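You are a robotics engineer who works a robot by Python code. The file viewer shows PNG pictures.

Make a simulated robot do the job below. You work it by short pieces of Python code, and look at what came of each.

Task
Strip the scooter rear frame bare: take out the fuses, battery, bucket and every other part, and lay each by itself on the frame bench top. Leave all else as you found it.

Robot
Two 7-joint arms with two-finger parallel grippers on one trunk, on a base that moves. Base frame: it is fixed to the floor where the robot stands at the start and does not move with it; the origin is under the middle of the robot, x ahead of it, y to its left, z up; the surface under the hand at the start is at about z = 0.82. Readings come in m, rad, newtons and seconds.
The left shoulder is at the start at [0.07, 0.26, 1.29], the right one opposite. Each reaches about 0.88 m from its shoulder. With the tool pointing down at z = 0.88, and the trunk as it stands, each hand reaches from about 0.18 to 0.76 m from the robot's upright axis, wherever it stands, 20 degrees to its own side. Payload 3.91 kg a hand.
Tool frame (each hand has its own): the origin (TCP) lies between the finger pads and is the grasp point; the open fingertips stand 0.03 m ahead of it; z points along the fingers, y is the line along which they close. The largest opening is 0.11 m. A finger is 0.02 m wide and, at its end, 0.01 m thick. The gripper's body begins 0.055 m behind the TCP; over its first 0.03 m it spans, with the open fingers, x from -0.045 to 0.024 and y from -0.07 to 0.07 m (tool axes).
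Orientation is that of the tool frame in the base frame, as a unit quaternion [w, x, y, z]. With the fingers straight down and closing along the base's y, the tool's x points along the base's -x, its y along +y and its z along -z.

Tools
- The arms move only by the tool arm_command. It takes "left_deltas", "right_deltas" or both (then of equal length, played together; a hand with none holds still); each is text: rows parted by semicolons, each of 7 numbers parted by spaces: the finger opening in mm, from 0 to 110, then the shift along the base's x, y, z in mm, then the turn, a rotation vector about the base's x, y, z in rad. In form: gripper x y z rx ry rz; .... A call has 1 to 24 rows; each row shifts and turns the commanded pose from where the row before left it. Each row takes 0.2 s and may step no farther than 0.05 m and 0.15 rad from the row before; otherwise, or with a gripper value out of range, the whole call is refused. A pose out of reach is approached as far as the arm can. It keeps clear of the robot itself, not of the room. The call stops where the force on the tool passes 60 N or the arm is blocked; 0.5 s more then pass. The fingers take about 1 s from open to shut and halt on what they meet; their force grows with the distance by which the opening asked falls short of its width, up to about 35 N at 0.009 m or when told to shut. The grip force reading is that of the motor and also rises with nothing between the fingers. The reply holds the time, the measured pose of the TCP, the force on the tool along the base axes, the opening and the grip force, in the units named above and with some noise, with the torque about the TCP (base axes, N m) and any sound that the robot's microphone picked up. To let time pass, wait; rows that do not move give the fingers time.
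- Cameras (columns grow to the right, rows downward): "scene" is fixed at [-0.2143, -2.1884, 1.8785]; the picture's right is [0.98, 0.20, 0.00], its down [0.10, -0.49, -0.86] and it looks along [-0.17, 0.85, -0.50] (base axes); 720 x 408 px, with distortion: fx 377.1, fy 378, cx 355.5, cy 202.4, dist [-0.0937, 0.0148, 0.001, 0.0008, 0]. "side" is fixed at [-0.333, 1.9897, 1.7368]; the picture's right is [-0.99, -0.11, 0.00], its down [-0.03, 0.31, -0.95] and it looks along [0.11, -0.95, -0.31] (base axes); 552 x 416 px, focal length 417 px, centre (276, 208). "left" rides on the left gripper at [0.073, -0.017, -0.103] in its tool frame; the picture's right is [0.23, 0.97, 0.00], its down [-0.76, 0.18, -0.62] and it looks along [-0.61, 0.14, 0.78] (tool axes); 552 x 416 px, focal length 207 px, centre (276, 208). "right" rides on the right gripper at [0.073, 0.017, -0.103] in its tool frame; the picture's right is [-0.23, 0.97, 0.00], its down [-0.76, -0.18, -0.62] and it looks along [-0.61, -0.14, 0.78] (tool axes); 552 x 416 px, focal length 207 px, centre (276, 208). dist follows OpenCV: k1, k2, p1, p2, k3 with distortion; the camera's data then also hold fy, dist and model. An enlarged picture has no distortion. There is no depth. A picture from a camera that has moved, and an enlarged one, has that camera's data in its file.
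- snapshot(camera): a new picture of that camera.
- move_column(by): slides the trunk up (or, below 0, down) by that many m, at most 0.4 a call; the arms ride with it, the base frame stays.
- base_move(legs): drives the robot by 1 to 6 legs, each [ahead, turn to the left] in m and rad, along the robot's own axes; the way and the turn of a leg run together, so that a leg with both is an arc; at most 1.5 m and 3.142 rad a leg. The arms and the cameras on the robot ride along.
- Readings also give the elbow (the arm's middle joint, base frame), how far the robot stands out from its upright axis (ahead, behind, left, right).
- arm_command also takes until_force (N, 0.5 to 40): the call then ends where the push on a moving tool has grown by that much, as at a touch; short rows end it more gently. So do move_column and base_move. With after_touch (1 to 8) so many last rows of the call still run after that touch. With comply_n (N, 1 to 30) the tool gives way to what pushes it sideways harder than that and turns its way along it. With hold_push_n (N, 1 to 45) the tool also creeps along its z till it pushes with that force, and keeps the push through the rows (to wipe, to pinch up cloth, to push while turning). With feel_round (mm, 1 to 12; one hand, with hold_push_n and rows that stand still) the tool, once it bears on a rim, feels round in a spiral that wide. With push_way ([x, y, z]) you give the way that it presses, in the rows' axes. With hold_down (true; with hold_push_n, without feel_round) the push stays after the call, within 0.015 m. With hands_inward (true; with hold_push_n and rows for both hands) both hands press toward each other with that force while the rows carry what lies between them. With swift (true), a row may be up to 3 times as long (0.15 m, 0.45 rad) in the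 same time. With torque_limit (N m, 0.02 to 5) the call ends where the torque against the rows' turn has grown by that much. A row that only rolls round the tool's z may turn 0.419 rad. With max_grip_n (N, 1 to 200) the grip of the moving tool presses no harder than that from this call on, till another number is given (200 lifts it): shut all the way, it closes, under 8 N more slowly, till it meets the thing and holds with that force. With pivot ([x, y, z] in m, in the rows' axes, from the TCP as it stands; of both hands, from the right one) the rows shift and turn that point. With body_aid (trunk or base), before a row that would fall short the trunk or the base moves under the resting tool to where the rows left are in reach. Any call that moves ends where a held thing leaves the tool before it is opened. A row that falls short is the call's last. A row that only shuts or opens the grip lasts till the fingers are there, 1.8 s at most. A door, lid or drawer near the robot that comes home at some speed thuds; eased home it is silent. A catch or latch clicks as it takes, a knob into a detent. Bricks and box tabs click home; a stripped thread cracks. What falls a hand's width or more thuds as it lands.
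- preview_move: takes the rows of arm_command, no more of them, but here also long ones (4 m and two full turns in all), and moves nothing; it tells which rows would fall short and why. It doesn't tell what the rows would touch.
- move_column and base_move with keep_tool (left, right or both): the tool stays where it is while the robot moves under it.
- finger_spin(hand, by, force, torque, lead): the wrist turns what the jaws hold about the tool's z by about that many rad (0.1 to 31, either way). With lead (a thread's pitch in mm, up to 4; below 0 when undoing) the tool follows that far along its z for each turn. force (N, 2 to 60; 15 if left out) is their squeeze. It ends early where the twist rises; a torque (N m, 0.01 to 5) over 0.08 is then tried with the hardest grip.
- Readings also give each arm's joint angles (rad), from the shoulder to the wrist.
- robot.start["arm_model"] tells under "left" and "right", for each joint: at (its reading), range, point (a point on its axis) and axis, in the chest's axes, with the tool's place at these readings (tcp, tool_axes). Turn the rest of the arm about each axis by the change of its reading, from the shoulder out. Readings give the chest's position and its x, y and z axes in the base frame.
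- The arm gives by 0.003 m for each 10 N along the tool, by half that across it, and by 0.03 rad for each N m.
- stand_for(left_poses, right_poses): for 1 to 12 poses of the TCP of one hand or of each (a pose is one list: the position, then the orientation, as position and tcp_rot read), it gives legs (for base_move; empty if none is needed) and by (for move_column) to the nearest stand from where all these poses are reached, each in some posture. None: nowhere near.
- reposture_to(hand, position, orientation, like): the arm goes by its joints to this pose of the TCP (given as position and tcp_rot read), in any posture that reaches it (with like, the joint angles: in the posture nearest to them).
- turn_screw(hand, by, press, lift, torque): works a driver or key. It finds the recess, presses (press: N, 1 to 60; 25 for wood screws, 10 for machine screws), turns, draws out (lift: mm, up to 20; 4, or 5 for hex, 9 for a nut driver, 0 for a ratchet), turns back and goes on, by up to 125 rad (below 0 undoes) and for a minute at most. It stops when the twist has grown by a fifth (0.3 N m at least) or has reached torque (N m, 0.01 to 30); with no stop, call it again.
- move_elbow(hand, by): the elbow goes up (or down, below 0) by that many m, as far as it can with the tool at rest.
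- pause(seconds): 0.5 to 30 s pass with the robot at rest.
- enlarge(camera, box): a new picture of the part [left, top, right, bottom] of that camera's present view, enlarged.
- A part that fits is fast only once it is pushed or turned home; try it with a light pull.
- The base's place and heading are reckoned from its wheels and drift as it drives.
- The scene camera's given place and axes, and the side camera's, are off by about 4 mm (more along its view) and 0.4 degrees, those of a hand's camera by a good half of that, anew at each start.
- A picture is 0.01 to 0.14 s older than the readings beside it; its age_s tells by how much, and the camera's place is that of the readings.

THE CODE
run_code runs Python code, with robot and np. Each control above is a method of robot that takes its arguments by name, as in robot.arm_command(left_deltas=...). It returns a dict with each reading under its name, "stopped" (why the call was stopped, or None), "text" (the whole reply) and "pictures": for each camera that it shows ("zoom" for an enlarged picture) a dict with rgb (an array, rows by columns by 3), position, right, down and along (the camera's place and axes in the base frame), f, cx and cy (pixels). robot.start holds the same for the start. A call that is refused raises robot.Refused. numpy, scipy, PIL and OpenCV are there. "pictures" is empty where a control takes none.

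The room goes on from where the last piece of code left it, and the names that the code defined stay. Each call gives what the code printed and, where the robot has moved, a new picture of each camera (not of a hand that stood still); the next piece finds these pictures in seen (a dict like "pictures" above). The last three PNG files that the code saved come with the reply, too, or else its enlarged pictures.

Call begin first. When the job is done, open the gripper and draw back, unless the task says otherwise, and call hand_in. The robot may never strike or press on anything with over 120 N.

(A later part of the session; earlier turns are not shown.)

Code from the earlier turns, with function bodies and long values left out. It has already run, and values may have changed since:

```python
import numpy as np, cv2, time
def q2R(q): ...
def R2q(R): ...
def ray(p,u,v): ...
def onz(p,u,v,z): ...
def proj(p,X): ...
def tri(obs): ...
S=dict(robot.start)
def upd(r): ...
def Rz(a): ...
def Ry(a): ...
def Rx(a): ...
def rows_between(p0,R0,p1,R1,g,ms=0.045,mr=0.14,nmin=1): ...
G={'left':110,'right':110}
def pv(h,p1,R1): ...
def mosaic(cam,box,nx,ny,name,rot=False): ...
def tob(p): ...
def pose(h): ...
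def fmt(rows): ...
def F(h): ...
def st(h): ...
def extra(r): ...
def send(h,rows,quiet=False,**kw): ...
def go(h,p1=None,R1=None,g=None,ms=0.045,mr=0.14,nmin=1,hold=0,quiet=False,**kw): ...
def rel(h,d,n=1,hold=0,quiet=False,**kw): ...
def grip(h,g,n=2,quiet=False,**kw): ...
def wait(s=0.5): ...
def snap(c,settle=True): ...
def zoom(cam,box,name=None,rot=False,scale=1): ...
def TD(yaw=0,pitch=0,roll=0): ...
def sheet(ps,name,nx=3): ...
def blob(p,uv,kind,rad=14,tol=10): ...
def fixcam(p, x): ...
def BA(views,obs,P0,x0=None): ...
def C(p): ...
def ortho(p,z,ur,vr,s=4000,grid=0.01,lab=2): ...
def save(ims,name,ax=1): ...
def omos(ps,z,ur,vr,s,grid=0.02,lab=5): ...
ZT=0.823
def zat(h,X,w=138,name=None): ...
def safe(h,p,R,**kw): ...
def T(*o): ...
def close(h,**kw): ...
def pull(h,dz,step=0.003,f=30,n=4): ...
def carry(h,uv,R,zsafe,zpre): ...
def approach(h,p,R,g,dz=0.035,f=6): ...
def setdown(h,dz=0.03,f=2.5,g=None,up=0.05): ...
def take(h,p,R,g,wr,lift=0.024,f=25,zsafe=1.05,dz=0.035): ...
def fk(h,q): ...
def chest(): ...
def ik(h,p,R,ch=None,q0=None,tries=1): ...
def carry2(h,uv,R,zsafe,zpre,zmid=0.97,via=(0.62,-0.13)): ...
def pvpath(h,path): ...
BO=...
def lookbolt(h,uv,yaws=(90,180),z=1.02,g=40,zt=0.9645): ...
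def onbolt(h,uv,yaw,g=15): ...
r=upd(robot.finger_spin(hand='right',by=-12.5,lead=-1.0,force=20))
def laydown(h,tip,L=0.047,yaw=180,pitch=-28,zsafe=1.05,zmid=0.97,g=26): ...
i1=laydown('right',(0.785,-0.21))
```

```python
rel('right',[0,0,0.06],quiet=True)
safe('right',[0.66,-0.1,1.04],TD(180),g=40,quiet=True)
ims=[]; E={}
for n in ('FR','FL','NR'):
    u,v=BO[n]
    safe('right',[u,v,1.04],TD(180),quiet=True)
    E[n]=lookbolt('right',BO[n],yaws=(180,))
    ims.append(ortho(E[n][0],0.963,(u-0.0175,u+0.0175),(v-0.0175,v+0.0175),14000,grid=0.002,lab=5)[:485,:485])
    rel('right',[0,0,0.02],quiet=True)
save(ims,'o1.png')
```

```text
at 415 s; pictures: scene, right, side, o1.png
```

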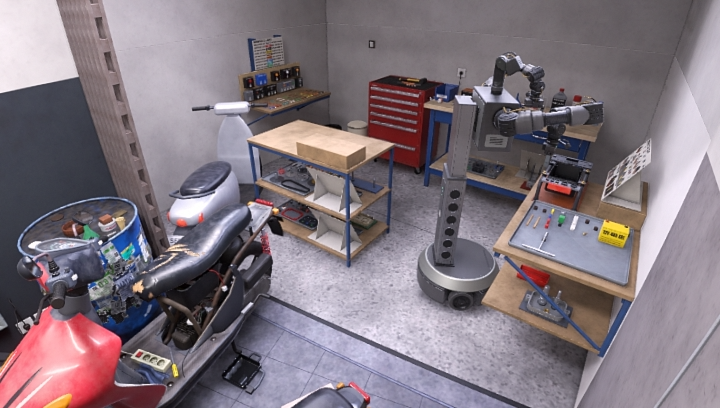

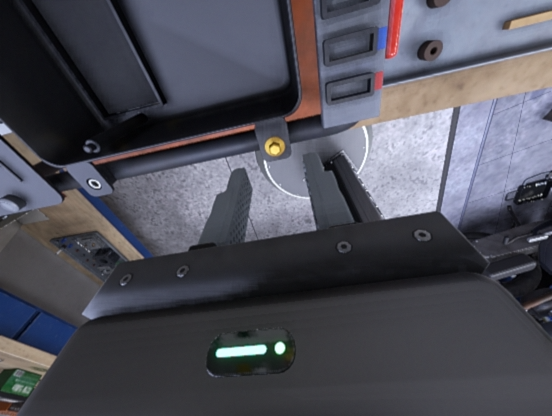

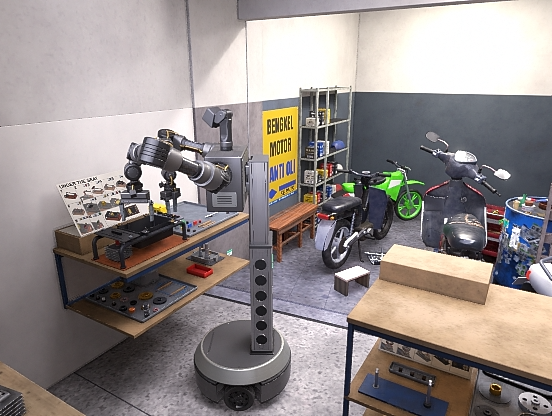

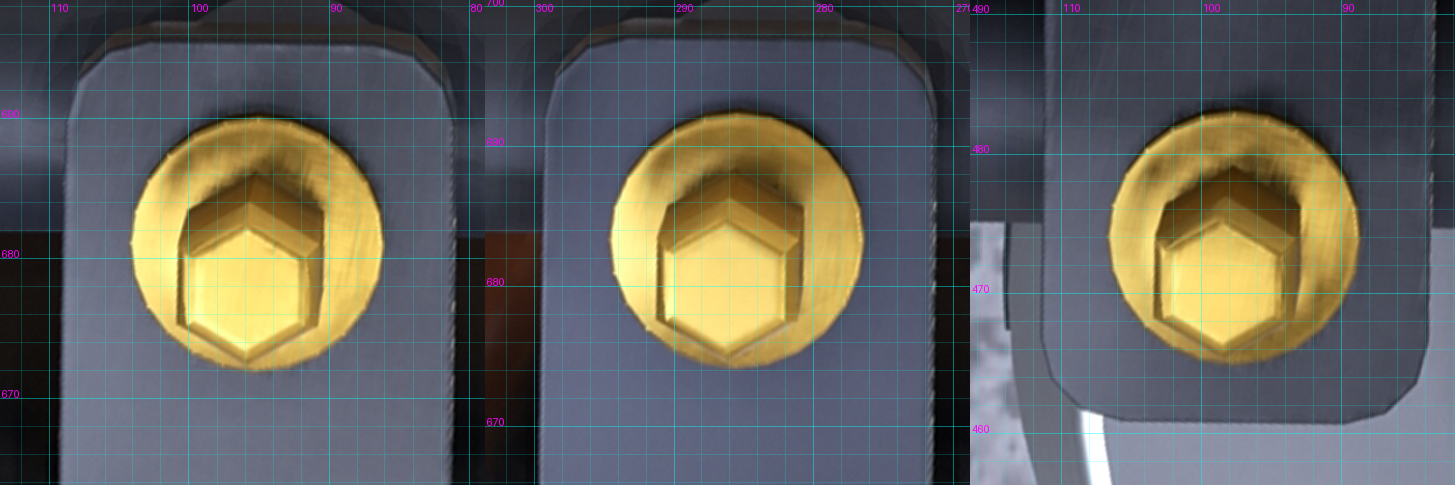

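```python
BO['FR']=np.array([0.681,0.0953]);BO['FL']=np.array([0.6833,0.2857]);BO['NR']=np.array([0.474,0.098])
def unbolt(n):
    u,v=BO[n]
    safe('right',[u,v,1.04],TD(180),g=15,quiet=True)
    onbolt('right',BO[n],180); close('right')
    if not 0.0085<S['right_width']<0.0115: raise Exception('width')
    for k in range(2):
        r=upd(robot.finger_spin(hand='right',by=-12.5,lead=-1.0,force=20)); extra(r); print(st('right'))
        if r['stopped']: break
    if 'come off' not in str(r['stopped']): raise Exception('not off')
    r=pull('right',0.03,step=0.002,f=8,n=5)
    if r['stopped']: raise Exception('pull')
    return zat('right',[u,v,0.99],138)
i1=unbolt('NR')
i2=laydown('right',(0.785,-0.155))
sheet([i1,i2],'s.png',2)
```

```text
>> stopped in row 11 (right hand): the force on the tool changed by as much as was asked; the commanded pose now lies on the row's line, as far along as the tool got
STOPPED stopped in row 11 (right hand): the force on the tool changed by as much as was asked; the commanded pose now lies on the row's line, as far along as the tool got
touch right p=[0.474  0.0977 0.9954] z=[ 0.003  0.003 -1.   ] yaw=-179.9 F=[-0.6  0.4  0.2] T=[ 0.   -0.01  0.  ] w=0.0147 gf=0.0 j=[1.733, 0.211, -1.908, 2.234, -1.234, -0.061, 0.93]
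right p=[0.4728 0.0982 0.9956] z=[-0.    -0.008 -1.   ] yaw=-179.8 F=[0.  1.2 0.1] T=[ 0.02 -0.02  0.02] w=0.0097 gf=35.0 j=[1.737, 0.204, -1.906, 2.227, -1.237, -0.045, 0.932]
  >> fingers rolled: -3.491
  >> strokes: 2
  >> stopped: it has come off its thread and is still held
right p=[0.474  0.0991 0.9988] z=[-0.001 -0.003 -1.   ] yaw=20.1 F=[-0.7  0.9  0.6] T=[-0.03  0.04 -0.01] w=0.0097 gf=21.6 j=[1.773, 0.201, -1.934, 2.231, -1.196, -0.031, -2.559]
right p=[0.4745 0.0984 1.011 ] z=[-0.001 -0.003 -1.   ] yaw=20.1 F=[-0.5 -0.   0.2] T=[ 0.02 -0.    0.  ] w=0.0098 gf=34.3 j=[1.81, 0.202, -1.93, 2.244, -1.183, -0.002, -2.546]
right p=[0.4743 0.0998 1.0219] z=[-0.001 -0.003 -1.   ] yaw=20.1 F=[0.6 0.2 1.3] T=[ 0.01 -0.04  0.02] w=0.0098 gf=34.8 j=[1.833, 0.206, -1.913, 2.25, -1.189, 0.028, -2.541]
right p=[0.4748 0.1001 1.0311] z=[-0.001 -0.003 -1.   ] yaw=20.1 F=[ 0.4  0.4 -1.3] T=[-0.04  0.01 -0.02] w=0.0098 gf=34.9 j=[1.854, 0.211, -1.899, 2.26, -1.192, 0.051, -2.532]
Traceback (most recent call last):
  File "code47", line 16, in <module>
    i2=laydown('right',(0.785,-0.155))
  File "code45", line 7, in laydown
    safe(h,[0.62,-0.13,zsafe],TD(180),quiet=True)
    ~~~~^^^^^^^^^^^^^^^^^^^^^^^^^^^^^^^^^^^^^^^^^
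  File "code18", line 8, in safe
    if 'every' not in t: raise Exception(t)
                         ^^^^^^^^^^^^^^^^^^
Exception: right hand would fall short: row 2, 3, 4, 5, 6, 7, 8, 9, 10 (row 2: joint 7 at its end (1 is at the shoulder); short by 0.013 m and 0.14 rad; another posture of the arm reaches the last pose; with body_aid the robot looks for a place from which the rows are in reach)
at 437 s; pictures: scene, right, side, 583_zoom.png
```

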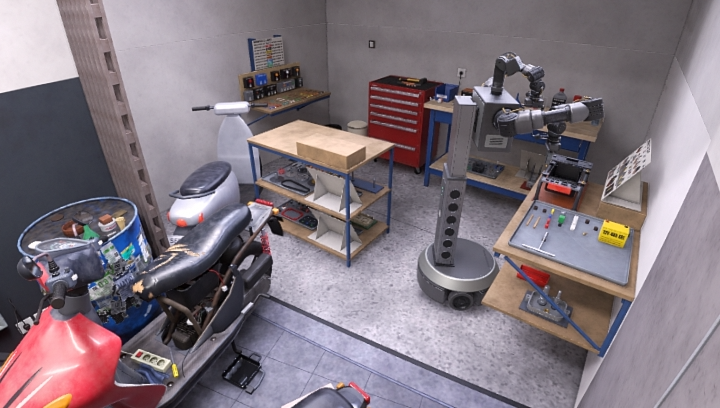

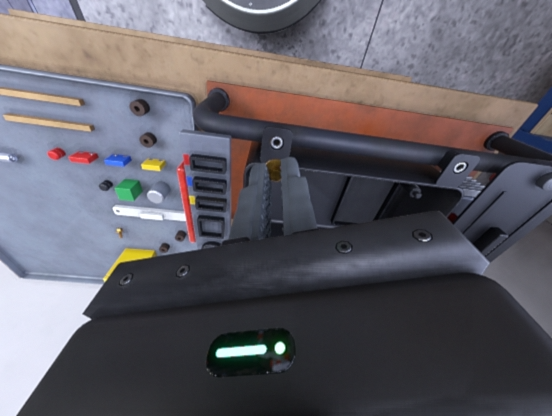

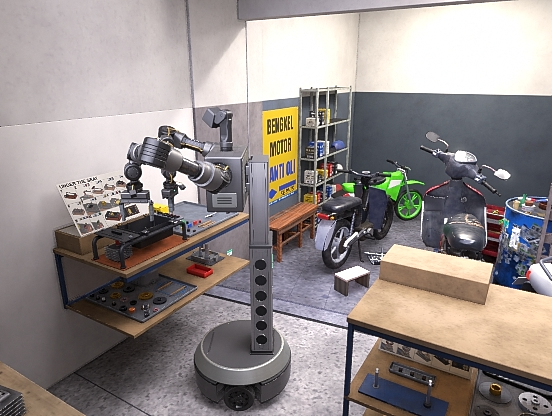

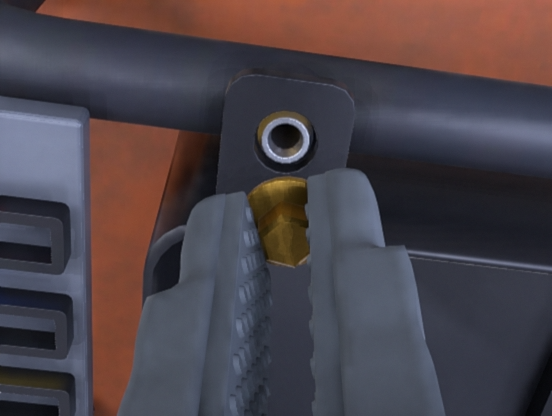

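```python
def unwind(h='right'):
    p,R=pose(h)
    if p[2]<1.048: go(h,[p[0],p[1],1.05],R,quiet=True)
    if S[h+'_joint angles'][6]<-1.0:
        safe(h,[p[0],p[1],1.05],TD(270),quiet=True)
    safe(h,[p[0],p[1],1.05],TD(180),quiet=True)
unwind()
i2=laydown('right',(0.785,-0.155))
rel('right',[0,0,0.06],quiet=True)
safe('right',[0.66,-0.1,1.04],TD(180),quiet=True)
i3=unbolt('FR'); unwind()
sheet([i2,i3],'s.png',2)
R=TD(180,-28); t=np.array([0.535,-0.135,ZT])-0.047*R[:,2]
print(pvpath('right',[([0.62,-0.13,1.05],TD(180)),([t[0],t[1],0.97],R),(t,R)]))
R=TD(180,20); t=np.array([0.51,-0.135,ZT])-0.047*R[:,2]
print(pvpath('right',[([0.62,-0.13,1.05],TD(180)),([t[0],t[1],0.97],R),(t,R)]))
```

```text
right p=[ 0.7649 -0.1533  0.8814] z=[ 0.468  0.001 -0.884] yaw=179.8 F=[ 0.3  0.3 -0.3] T=[-0.    0.01  0.02] w=0.0098 gf=34.8 j=[1.515, 1.021, -2.147, 1.854, -0.813, -0.658, -0.335]
  >> stopped in row 13 (right hand): the force on the tool changed by as much as was asked; the commanded pose now lies on the row's line, as far along as the tool got
STOPPED stopped in row 13 (right hand): the force on the tool changed by as much as was asked; the commanded pose now lies on the row's line, as far along as the tool got
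right p=[ 0.7659 -0.1531  0.8652] z=[ 0.47   0.001 -0.883] yaw=179.8 F=[-0.1 -1.   0.5] T=[ 0.02 -0.01  0.01] w=0.0098 gf=35.1 j=[1.475, 1.009, -2.147, 1.82, -0.764, -0.665, -0.365]
right p=[ 0.7648 -0.1561  0.9173] z=[ 0.47   0.001 -0.883] yaw=179.8 F=[ 0.2 -0.5  0.1] T=[-0.04 -0.06 -0.01] w=0.0256 gf=0.0 j=[1.585, 1.058, -2.105, 1.916, -0.935, -0.634, -0.29]
  >> stopped in row 14 (right hand): the force on the tool changed by as much as was asked; the commanded pose now lies on the row's line, as far along as the tool got
STOPPED stopped in row 14 (right hand): the force on the tool changed by as much as was asked; the commanded pose now lies on the row's line, as far along as the tool got
touch right p=[0.6821 0.0969 0.9951] z=[-0.001 -0.006 -1.   ] yaw=179.7 F=[-0.2 -0.8  0.6] T=[0.   0.   0.01] w=0.0147 gf=0.3 j=[1.756, 0.407, -2.009, 1.606, -1.208, 0.161, 0.143]
right p=[0.682  0.0949 0.9963] z=[ 0.     0.008 -1.   ] yaw=-179.8 F=[1.2 2.2 1.2] T=[ 0.06 -0.05 -0.04] w=0.0096 gf=35.2 j=[1.758, 0.422, -2.004, 1.627, -1.199, 0.148, 0.14]
  >> fingers rolled: -2.967
  >> strokes: 2
  >> stopped: it has come off its thread and is still held
right p=[0.6814 0.0959 0.9999] z=[ 0.006  0.001 -1.   ] yaw=-9.5 F=[-0.5 -0.2  0.2] T=[ 0.   -0.01  0.  ] w=0.0099 gf=22.1 j=[1.92, 0.326, -2.314, 1.67, -0.92, 0.265, -2.721]
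right p=[0.6803 0.0951 1.011 ] z=[ 0.006  0.001 -1.   ] yaw=-9.5 F=[-0.   1.  -0.9] T=[-0.    0.01  0.02] w=0.0097 gf=35.3 j=[1.941, 0.332, -2.307, 1.681, -0.932, 0.279, -2.717]
right p=[0.6799 0.0948 1.0215] z=[ 0.006  0.001 -1.   ] yaw=-9.5 F=[ 0.4 -0.1  0.3] T=[ 0.    0.04 -0.02] w=0.0097 gf=35.2 j=[1.96, 0.333, -2.3, 1.689, -0.942, 0.293, -2.714]
right p=[0.68   0.0957 1.0314] z=[ 0.006  0.001 -1.   ] yaw=-9.5 F=[-0.9  0.5 -0.2] T=[-0.03 -0.    0.  ] w=0.0097 gf=35.3 j=[1.979, 0.335, -2.293, 1.695, -0.951, 0.307, -2.712]
right hand would fall short: row 4, 5, 6, 7 (row 4: joint 3, 4 at its end (1 is at the shoulder); short by 0.024 m and 0.087 rad; another posture of the arm reaches the last pose; with body_aid the robot looks for a place from which the rows are in reach)
every row is in reach
at 490 s; pictures: scene, right, side, s.png
```

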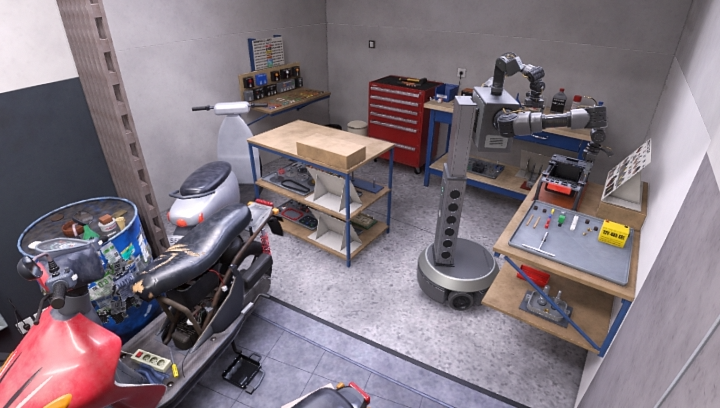

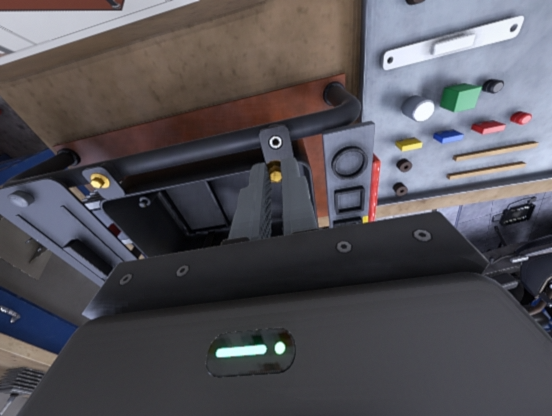

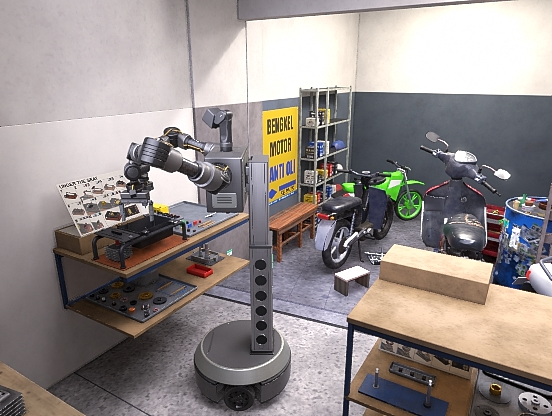

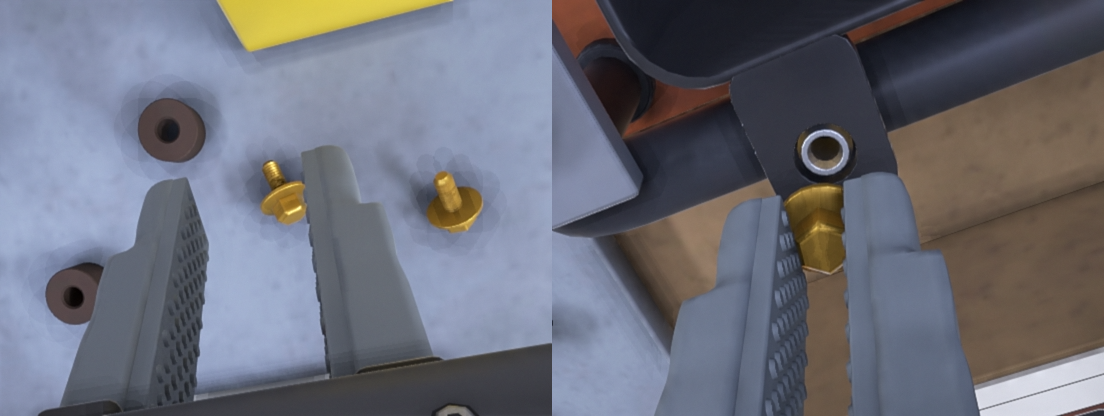

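```python
i1=laydown('right',(0.512,-0.135),pitch=20)
rel('right',[0.02,0,0.05],quiet=True)
safe('right',[0.62,-0.1,1.04],TD(180),quiet=True)
i2=unbolt('FL'); unwind()
sheet([i1,i2],'s.png',2)
R=TD(180,20); t=np.array([0.635,-0.262,ZT])-0.047*R[:,2]
print(pvpath('right',[([0.62,-0.13,1.05],TD(180)),([t[0],t[1],0.97],R),(t,R)]))
```

```text
right p=[ 0.5253 -0.1349  0.8854] z=[-0.343 -0.005 -0.939] yaw=179.8 F=[-0.3 -0.   0.1] T=[-0.    0.03  0.04] w=0.0097 gf=34.6 j=[1.529, 0.962, -2.168, 2.154, -1.025, -0.002, 0.051]
  >> stopped in row 13 (right hand): the force on the tool changed by as much as was asked; the commanded pose now lies on the row's line, as far along as the tool got
STOPPED stopped in row 13 (right hand): the force on the tool changed by as much as was asked; the commanded pose now lies on the row's line, as far along as the tool got
right p=[ 0.5268 -0.1353  0.8674] z=[-0.343 -0.005 -0.939] yaw=179.8 F=[-1.3  0.4  1.4] T=[-0.02  0.01 -0.01] w=0.0097 gf=34.8 j=[1.484, 0.949, -2.169, 2.11, -1.0, -0.017, 0.016]
right p=[ 0.5267 -0.1368  0.9186] z=[-0.341 -0.006 -0.94 ] yaw=179.9 F=[ 0.3  0.1 -0.4] T=[0.01 0.   0.  ] w=0.0259 gf=0.0 j=[1.6, 0.997, -2.128, 2.222, -1.094, 0.049, 0.099]
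  >> stopped in row 12 (right hand): the force on the tool changed by as much as was asked; the commanded pose now lies on the row's line, as far along as the tool got
STOPPED stopped in row 12 (right hand): the force on the tool changed by as much as was asked; the commanded pose now lies on the row's line, as far along as the tool got
touch right p=[0.6847 0.2855 0.9946] z=[-0.001 -0.006 -1.   ] yaw=-179.9 F=[ 0.3 -0.5  1.3] T=[-0.01  0.02  0.03] w=0.0148 gf=0.1 j=[1.677, -0.229, -2.274, 0.677, -1.155, 0.62, -0.052]
right p=[0.6839 0.2852 0.9947] z=[ 0.001  0.006 -1.   ] yaw=180.0 F=[-0.1 -0.7 -0.2] T=[-0.04 -0.01 -0.02] w=0.0097 gf=34.7 j=[1.682, -0.211, -2.243, 0.709, -1.154, 0.588, -0.044]
  >> fingers rolled: -2.967
  >> strokes: 2
  >> stopped: it has come off its thread and is still held
right p=[0.6846 0.2845 1.0005] z=[ 0.    -0.002 -1.   ] yaw=-9.9 F=[-0.1  1.4  0.1] T=[ 0.    0.02 -0.02] w=0.0098 gf=21.8 j=[1.812, -0.232, -2.578, 0.927, -0.719, 0.77, -2.632]
right p=[0.6859 0.2849 1.0107] z=[ 0.    -0.002 -1.   ] yaw=-9.9 F=[ 1.1 -0.5 -0.6] T=[0.02 0.01 0.03] w=0.0095 gf=34.8 j=[1.834, -0.232, -2.573, 0.937, -0.726, 0.782, -2.63]
right p=[0.6845 0.2856 1.0208] z=[ 0.    -0.002 -1.   ] yaw=-9.9 F=[-0.4 -0.4 -0.6] T=[ 0.01 -0.02 -0.05] w=0.0095 gf=34.9 j=[1.854, -0.229, -2.569, 0.946, -0.73, 0.794, -2.63]
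right p=[0.6861 0.2859 1.0309] z=[ 0.    -0.002 -1.   ] yaw=-9.9 F=[-0.4  0.6 -0.1] T=[ 0.03 -0.01  0.03] w=0.0095 gf=34.9 j=[1.873, -0.229, -2.567, 0.951, -0.735, 0.806, -2.63]
every row is in reach
at 533 s; pictures: scene, right, side, s.png
```

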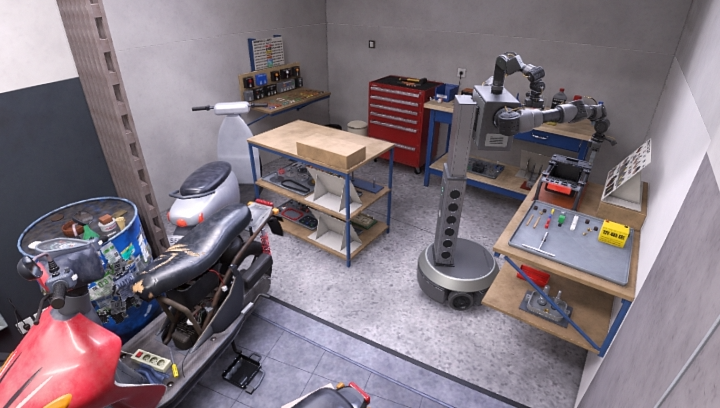

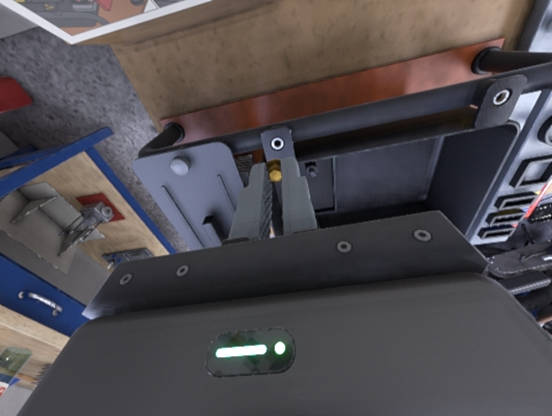

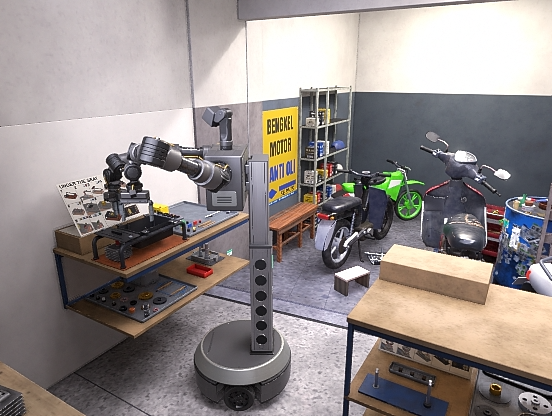

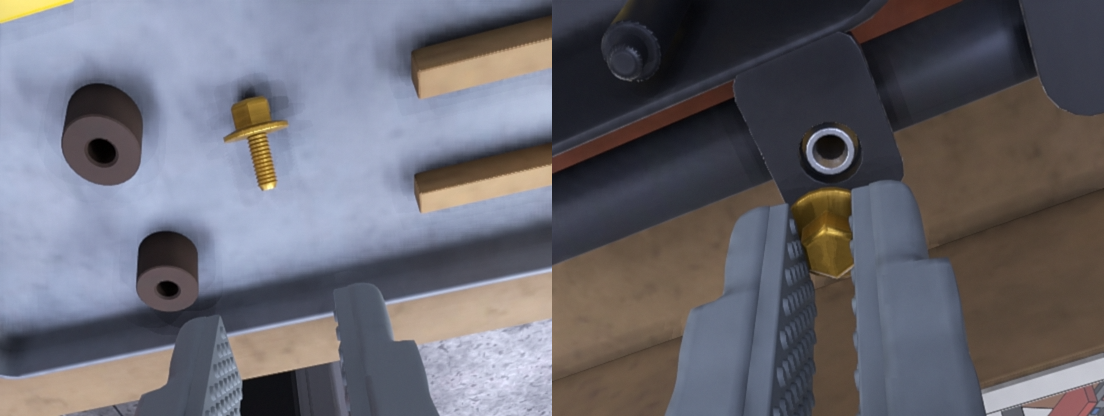

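```python
i1=laydown('right',(0.632,-0.252),pitch=20)
rel('right',[0.02,0,0.05],quiet=True)
TV=[]
for p,R in [([0.70,-0.36,1.0],TD(180)),([0.80,-0.36,1.0],TD(90)),([0.76,-0.16,1.04],TD(90)),([0.62,-0.16,1.04],TD(180))]:
    t=pv('right',p,R)
    if 'every' not in t: print(p,t); continue
    go('right',p,R,g=100,quiet=True); wait(0.5); TV.append(snap('right'))
save(omos(TV,0.823,(0.40,1.04),(-0.60,0.04),1600),'o1.png')
safe('right',[0.58,0.12,1.08],TD(90),quiet=True); wait(0.5); k1=snap('right')
safe('right',[0.54,0.10,1.08],TD(180),quiet=True); wait(0.5); k2=snap('right')
save([ortho(p,0.96,(0.45,0.71),(0.0,0.2),3500) for p in (k1,k2)],'o2.png')
```

```text
right p=[ 0.6478 -0.2529  0.8851] z=[-0.344 -0.002 -0.939] yaw=-179.8 F=[-0.9 -0.4  0.1] T=[ 0.    0.   -0.03] w=0.0095 gf=34.1 j=[1.566, 1.15, -2.178, 1.679, -1.147, 0.237, -0.562]
  >> stopped in row 13 (right hand): the force on the tool changed by as much as was asked; the commanded pose now lies on the row's line, as far along as the tool got
STOPPED stopped in row 13 (right hand): the force on the tool changed by as much as was asked; the commanded pose now lies on the row's line, as far along as the tool got
right p=[ 0.6488 -0.2543  0.8696] z=[-0.347  0.002 -0.938] yaw=180.0 F=[0.3 0.7 0.2] T=[-0.02  0.05  0.01] w=0.0095 gf=34.7 j=[1.52, 1.129, -2.176, 1.644, -1.11, 0.234, -0.572]
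right p=[ 0.6486 -0.2529  0.9197] z=[-0.344 -0.002 -0.939] yaw=-179.9 F=[ 0.2 -0.4  0.9] T=[0.01 0.02 0.02] w=0.0255 gf=0.1 j=[1.641, 1.19, -2.138, 1.738, -1.25, 0.248, -0.546]
at 569 s; pictures: scene, right, side, o1.png, o2.png
```

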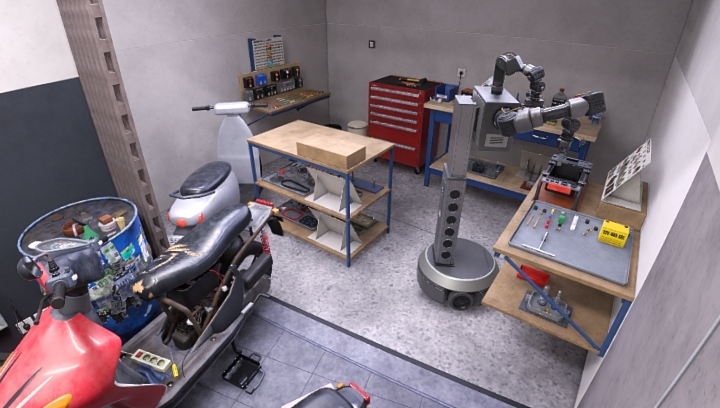

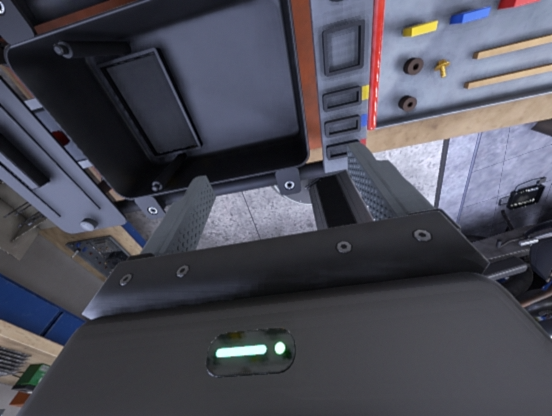

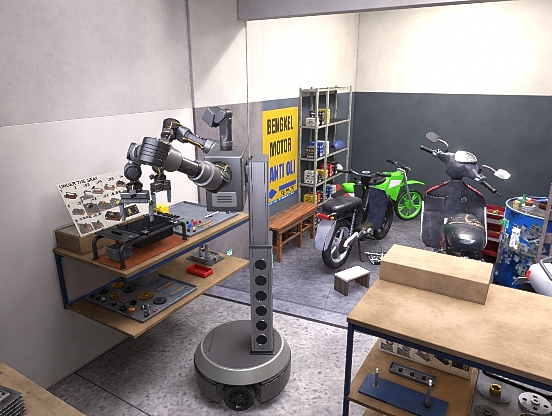

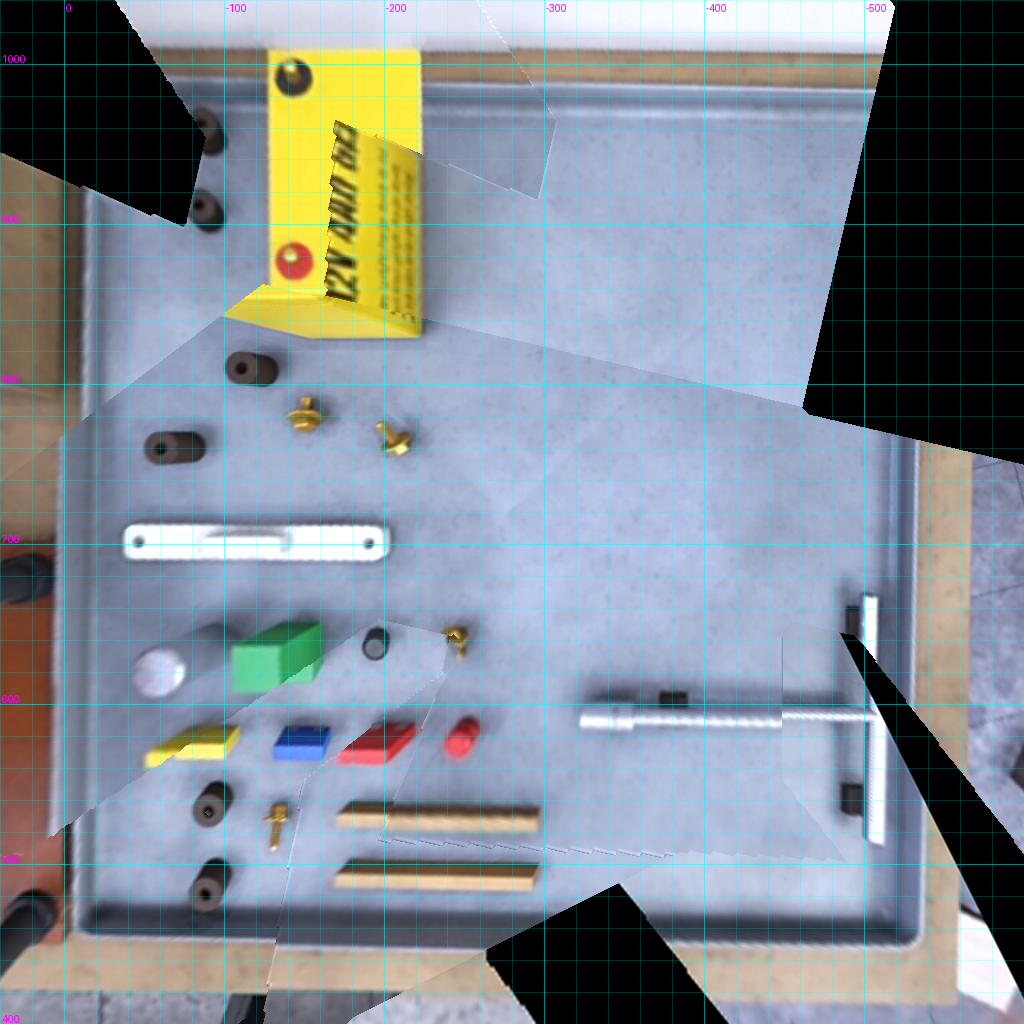

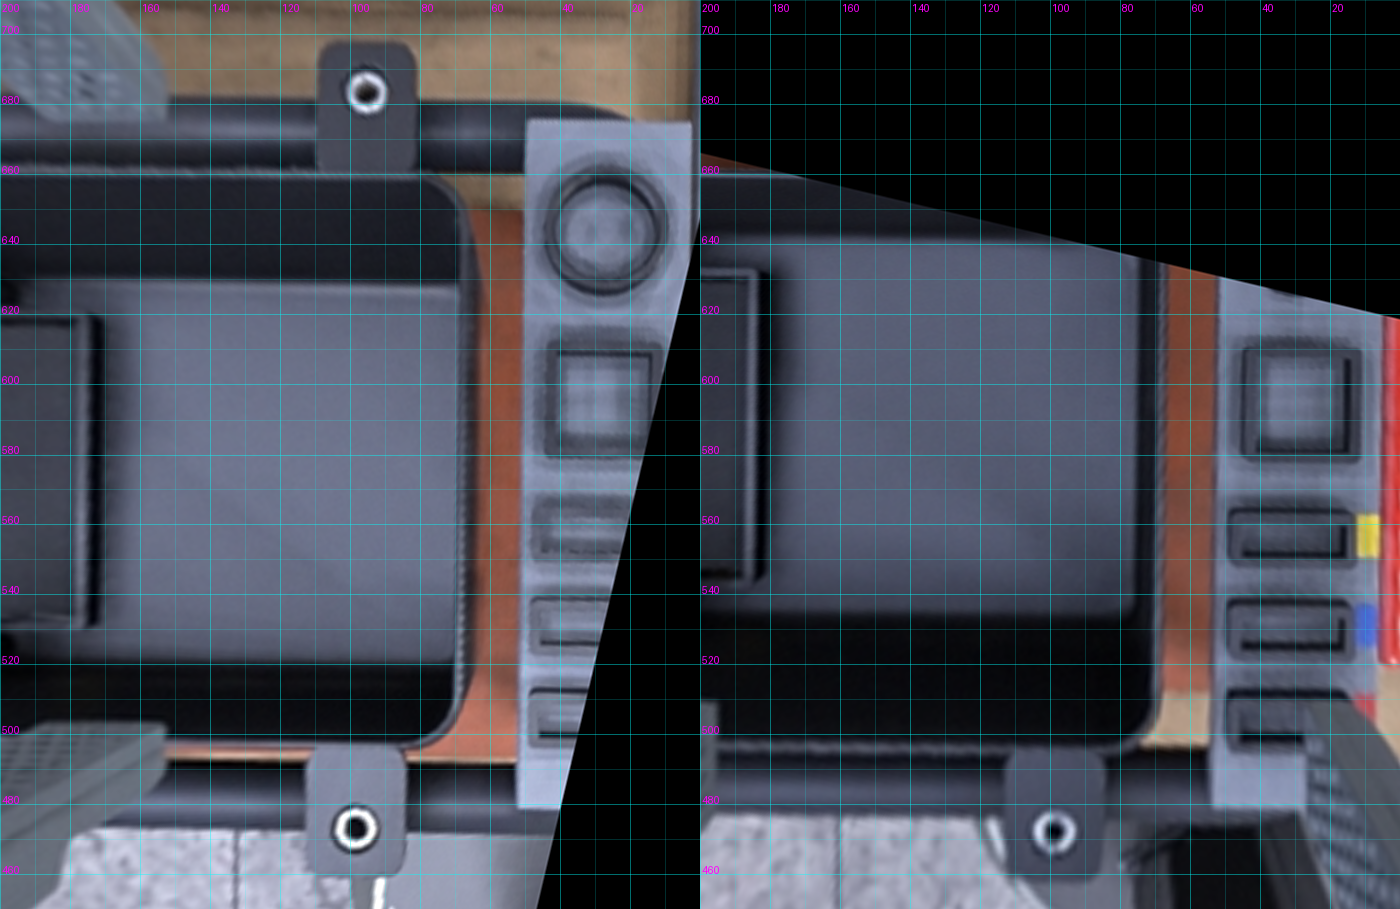

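```python
Rk=TD(89.2)
safe('right',[0.659,0.195,1.04],Rk,g=11,quiet=True); wait(0.5)
go('right',[0.659,0.195,1.0],Rk,hold=1); wait(1)
k3=zat('right',[0.659,0.19,0.959],138,'z1.png')
save(ortho(k3,0.959,(0.63,0.70),(0.14,0.22),8000,grid=0.002,lab=5),'o1.png')
```

```text
right p=[0.6566 0.1955 1.    ] z=[ 0.007  0.003 -1.   ] yaw=89.0 F=[-0.1 -0.6  0.1] T=[ 0.   -0.01  0.01] w=0.0114 gf=0.1 j=[1.735, 0.143, -2.014, 1.368, -1.189, 0.234, 1.772]
at 574 s; pictures: scene, right, side, z1.png, o1.png
```

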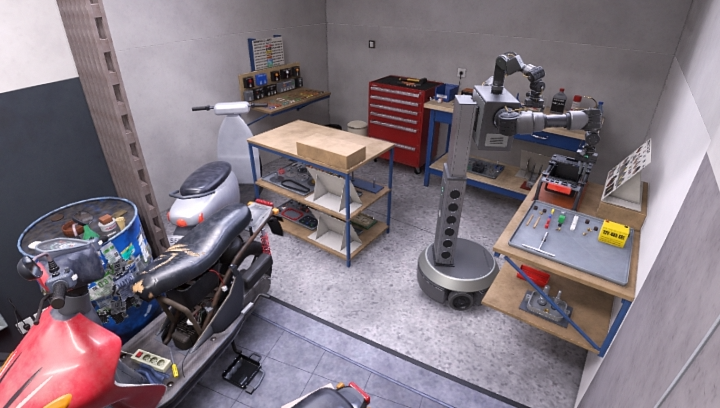

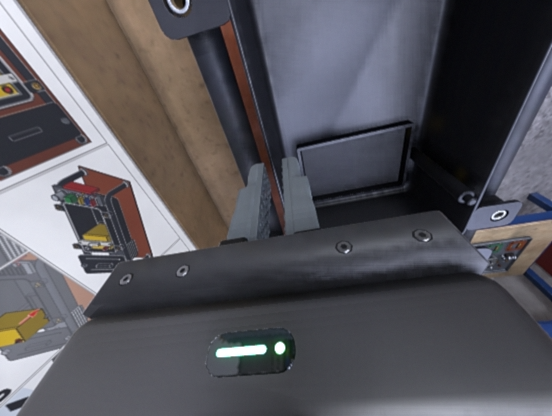

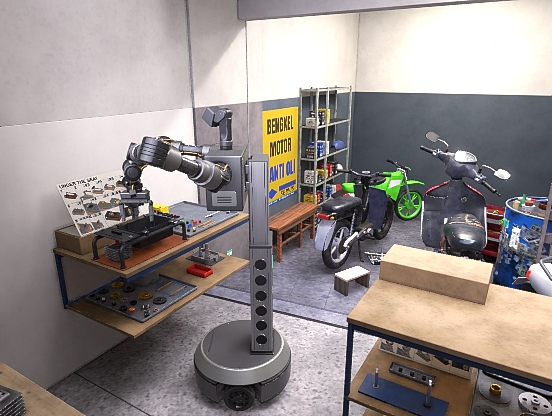

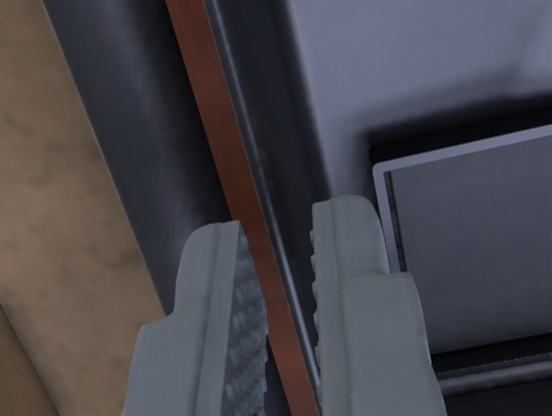

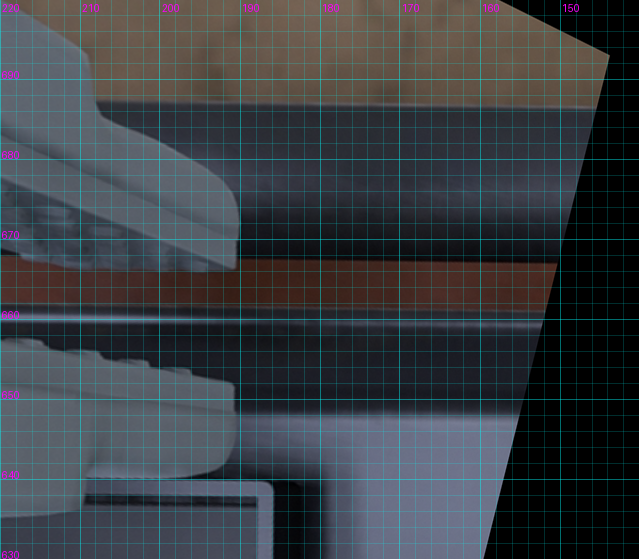

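```python
go('right',[0.659,0.195,0.997],Rk,hold=1); wait(0.7); print(st('right'))
r=send('right',[[11,0,0,-1.5,0,0,0]]*22,until_force=3); wait(0.5); print(st('right'))
zat('right',[0.659,0.19,0.955],138,'z1.png');
```

```text
right p=[0.6585 0.1976 0.9981] z=[ 0.001 -0.003 -1.   ] yaw=89.6 F=[-0.1 -0.3  0.2] T=[ 0.   -0.01 -0.03] w=0.0114 gf=0.1 j=[1.73, 0.136, -2.021, 1.344, -1.189, 0.248, 1.747]
right p=[0.6584 0.1974 0.9983] z=[ 0.001 -0.003 -1.   ] yaw=89.6 F=[ 0.8 -0.8  0.4] T=[ 0.01 -0.    0.03] w=0.0114 gf=0.0 j=[1.73, 0.136, -2.021, 1.346, -1.189, 0.248, 1.747]
  >> stopped in row 18 (right hand): the force on the tool changed by as much as was asked; the commanded pose now lies on the row's line, as far along as the tool got
STOPPED stopped in row 18 (right hand): the force on the tool changed by as much as was asked; the commanded pose now lies on the row's line, as far along as the tool got
right p=[0.6596 0.1948 0.9735] z=[ 0.001 -0.003 -1.   ] yaw=89.4 F=[-0.7  0.4 -0.2] T=[-0.01  0.05  0.01] w=0.0114 gf=0.0 j=[1.682, 0.129, -2.033, 1.318, -1.166, 0.216, 1.735]
right p=[0.6596 0.1948 0.9735] z=[ 0.001 -0.003 -1.   ] yaw=89.4 F=[-0.6  1.1 -0.4] T=[-0.02  0.02  0.  ] w=0.0113 gf=0.0 j=[1.682, 0.129, -2.033, 1.318, -1.166, 0.216, 1.735]
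at 580 s; pictures: scene, right, side, z1.png
```

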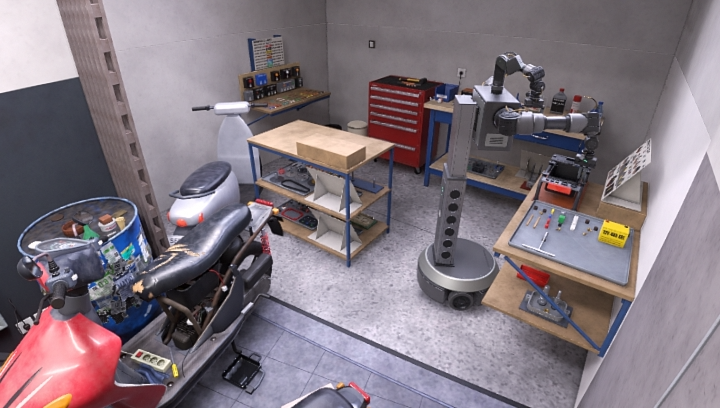

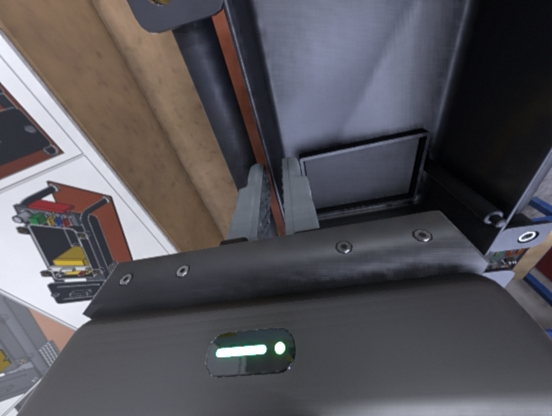

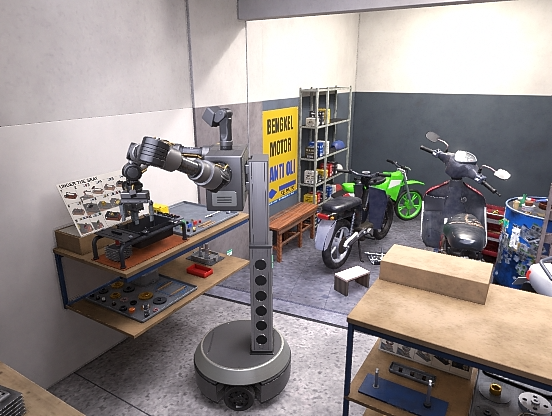

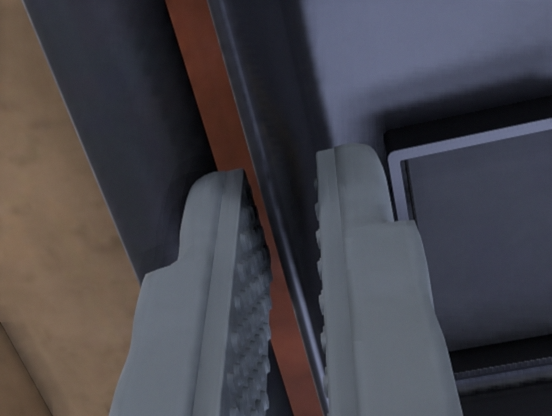

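```python
grip('right',5.5,3); wait(0.5)
r=send('right',[[5.5,0,0,-1,0,0,0]]*12,until_force=3); wait(0.5); print(st('right'))
if r['stopped']: rel('right',[0,0,0.001],hold=1)
close('right')
r=pull('right',0.016,step=0.002,f=15); r=wait(1); print(st('right'))
zoom('scene',[525,140,605,210],'z1.png'); zoom('side',[110,185,200,255],'z2.png');
```

```text
right p=[0.6598 0.195  0.9735] z=[-0.003 -0.001 -1.   ] yaw=89.4 F=[-0.3  0.3  0.5] T=[-0.02  0.05 -0.01] w=0.0049 gf=0.1 j=[1.681, 0.131, -2.032, 1.318, -1.164, 0.218, 1.733]
right p=[0.6584 0.1969 0.9618] z=[-0.003 -0.001 -1.   ] yaw=89.4 F=[ 0.7 -0.1 -0.5] T=[0.05 0.   0.01] w=0.0044 gf=0.1 j=[1.662, 0.127, -2.037, 1.304, -1.154, 0.206, 1.726]
right p=[0.6584 0.197  0.9618] z=[ 0.  0. -1.] yaw=89.4 F=[-0.8  0.7  0.5] T=[0.   0.01 0.04] w=0.0044 gf=0.0 j=[1.662, 0.127, -2.037, 1.304, -1.154, 0.206, 1.726]
right p=[0.6586 0.197  0.9619] z=[ 0.  0. -1.] yaw=89.1 F=[-0.  -0.1  0.7] T=[-0.01 -0.03 -0.11] w=0.0028 gf=35.3 j=[1.662, 0.126, -2.037, 1.304, -1.154, 0.204, 1.73]
right p=[0.6586 0.1976 0.9658] z=[ 0.011 -0.002 -1.   ] yaw=89.4 F=[-0.5 -0.  -7. ] T=[-0.06 -0.48 -0.11] w=0.0028 gf=35.1 j=[1.67, 0.129, -2.032, 1.318, -1.161, 0.194, 1.738]
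right p=[0.6594 0.1948 0.9774] z=[ 0.001  0.002 -1.   ] yaw=89.4 F=[ 0.1 -0.2 -5.9] T=[-0.01 -0.47 -0.03] w=0.0028 gf=35.4 j=[1.688, 0.14, -2.018, 1.332, -1.175, 0.213, 1.735]
right p=[0.6584 0.1939 0.9767] z=[ 0.  0. -1.] yaw=89.4 F=[ 0.4  0.3 -5.7] T=[-0.05 -0.47  0.02] w=0.0028 gf=35.5 j=[1.688, 0.141, -2.018, 1.335, -1.176, 0.211, 1.737]
at 590 s; pictures: scene, right, side, z1.png, z2.png
```

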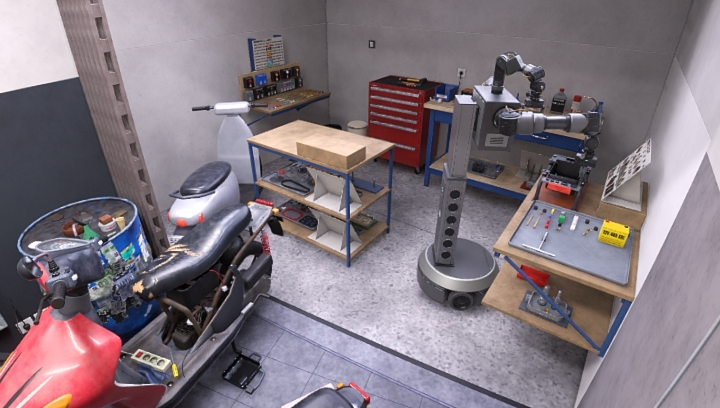

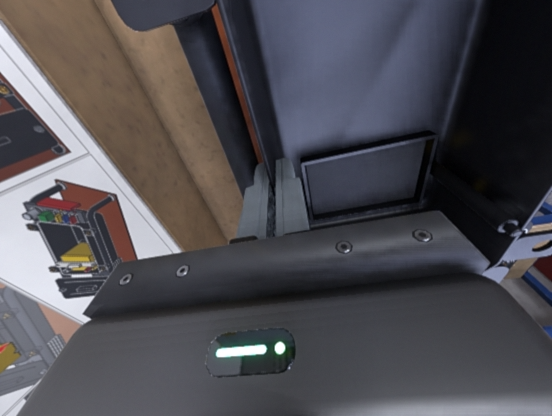

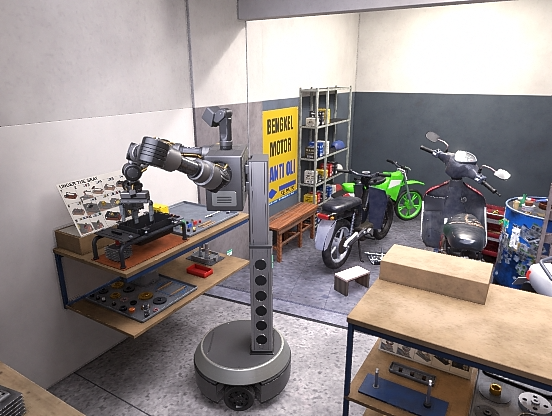

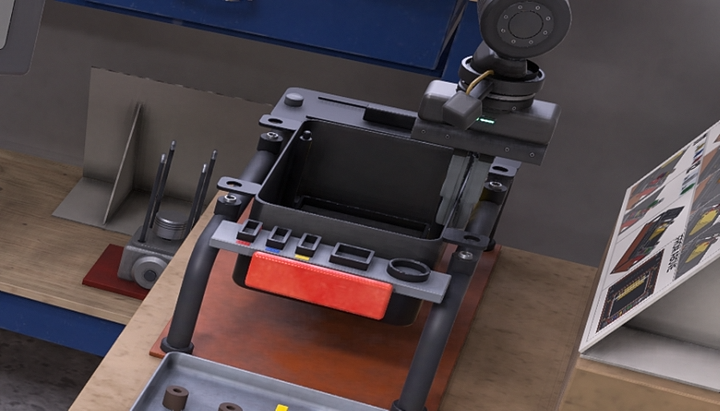

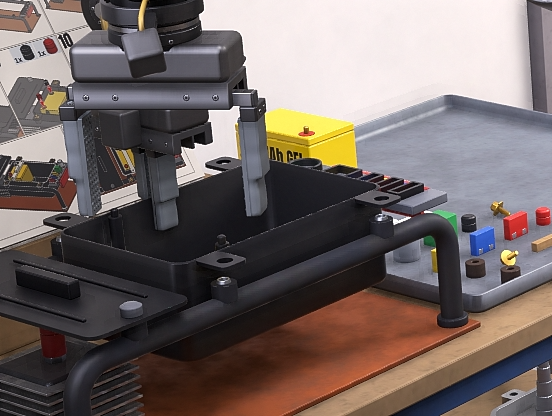

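```python
r=go('right',[0.6585,0.195,1.09],Rk,ms=0.01,until_force=6)
assert not r['stopped']
print(pvpath('right',[([0.72,-0.17,1.09],Rk),([0.78,-0.24,1.04],TD(179.2)),([0.80,-0.295,0.99],TD(179.2)),([0.80,-0.295,0.915],TD(179.2))]))
zoom('side',[110,185,200,255],'z2.png');
```

```text
right p=[0.6577 0.1971 1.0891] z=[ 0.  0. -1.] yaw=89.0 F=[ 0.4 -0.7 -5.5] T=[-0.03 -0.47  0.01] w=0.0028 gf=35.3 j=[1.899, 0.147, -1.995, 1.395, -1.258, 0.384, 1.773]
every row is in reach
at 595 s; pictures: scene, right, side, z2.png
```

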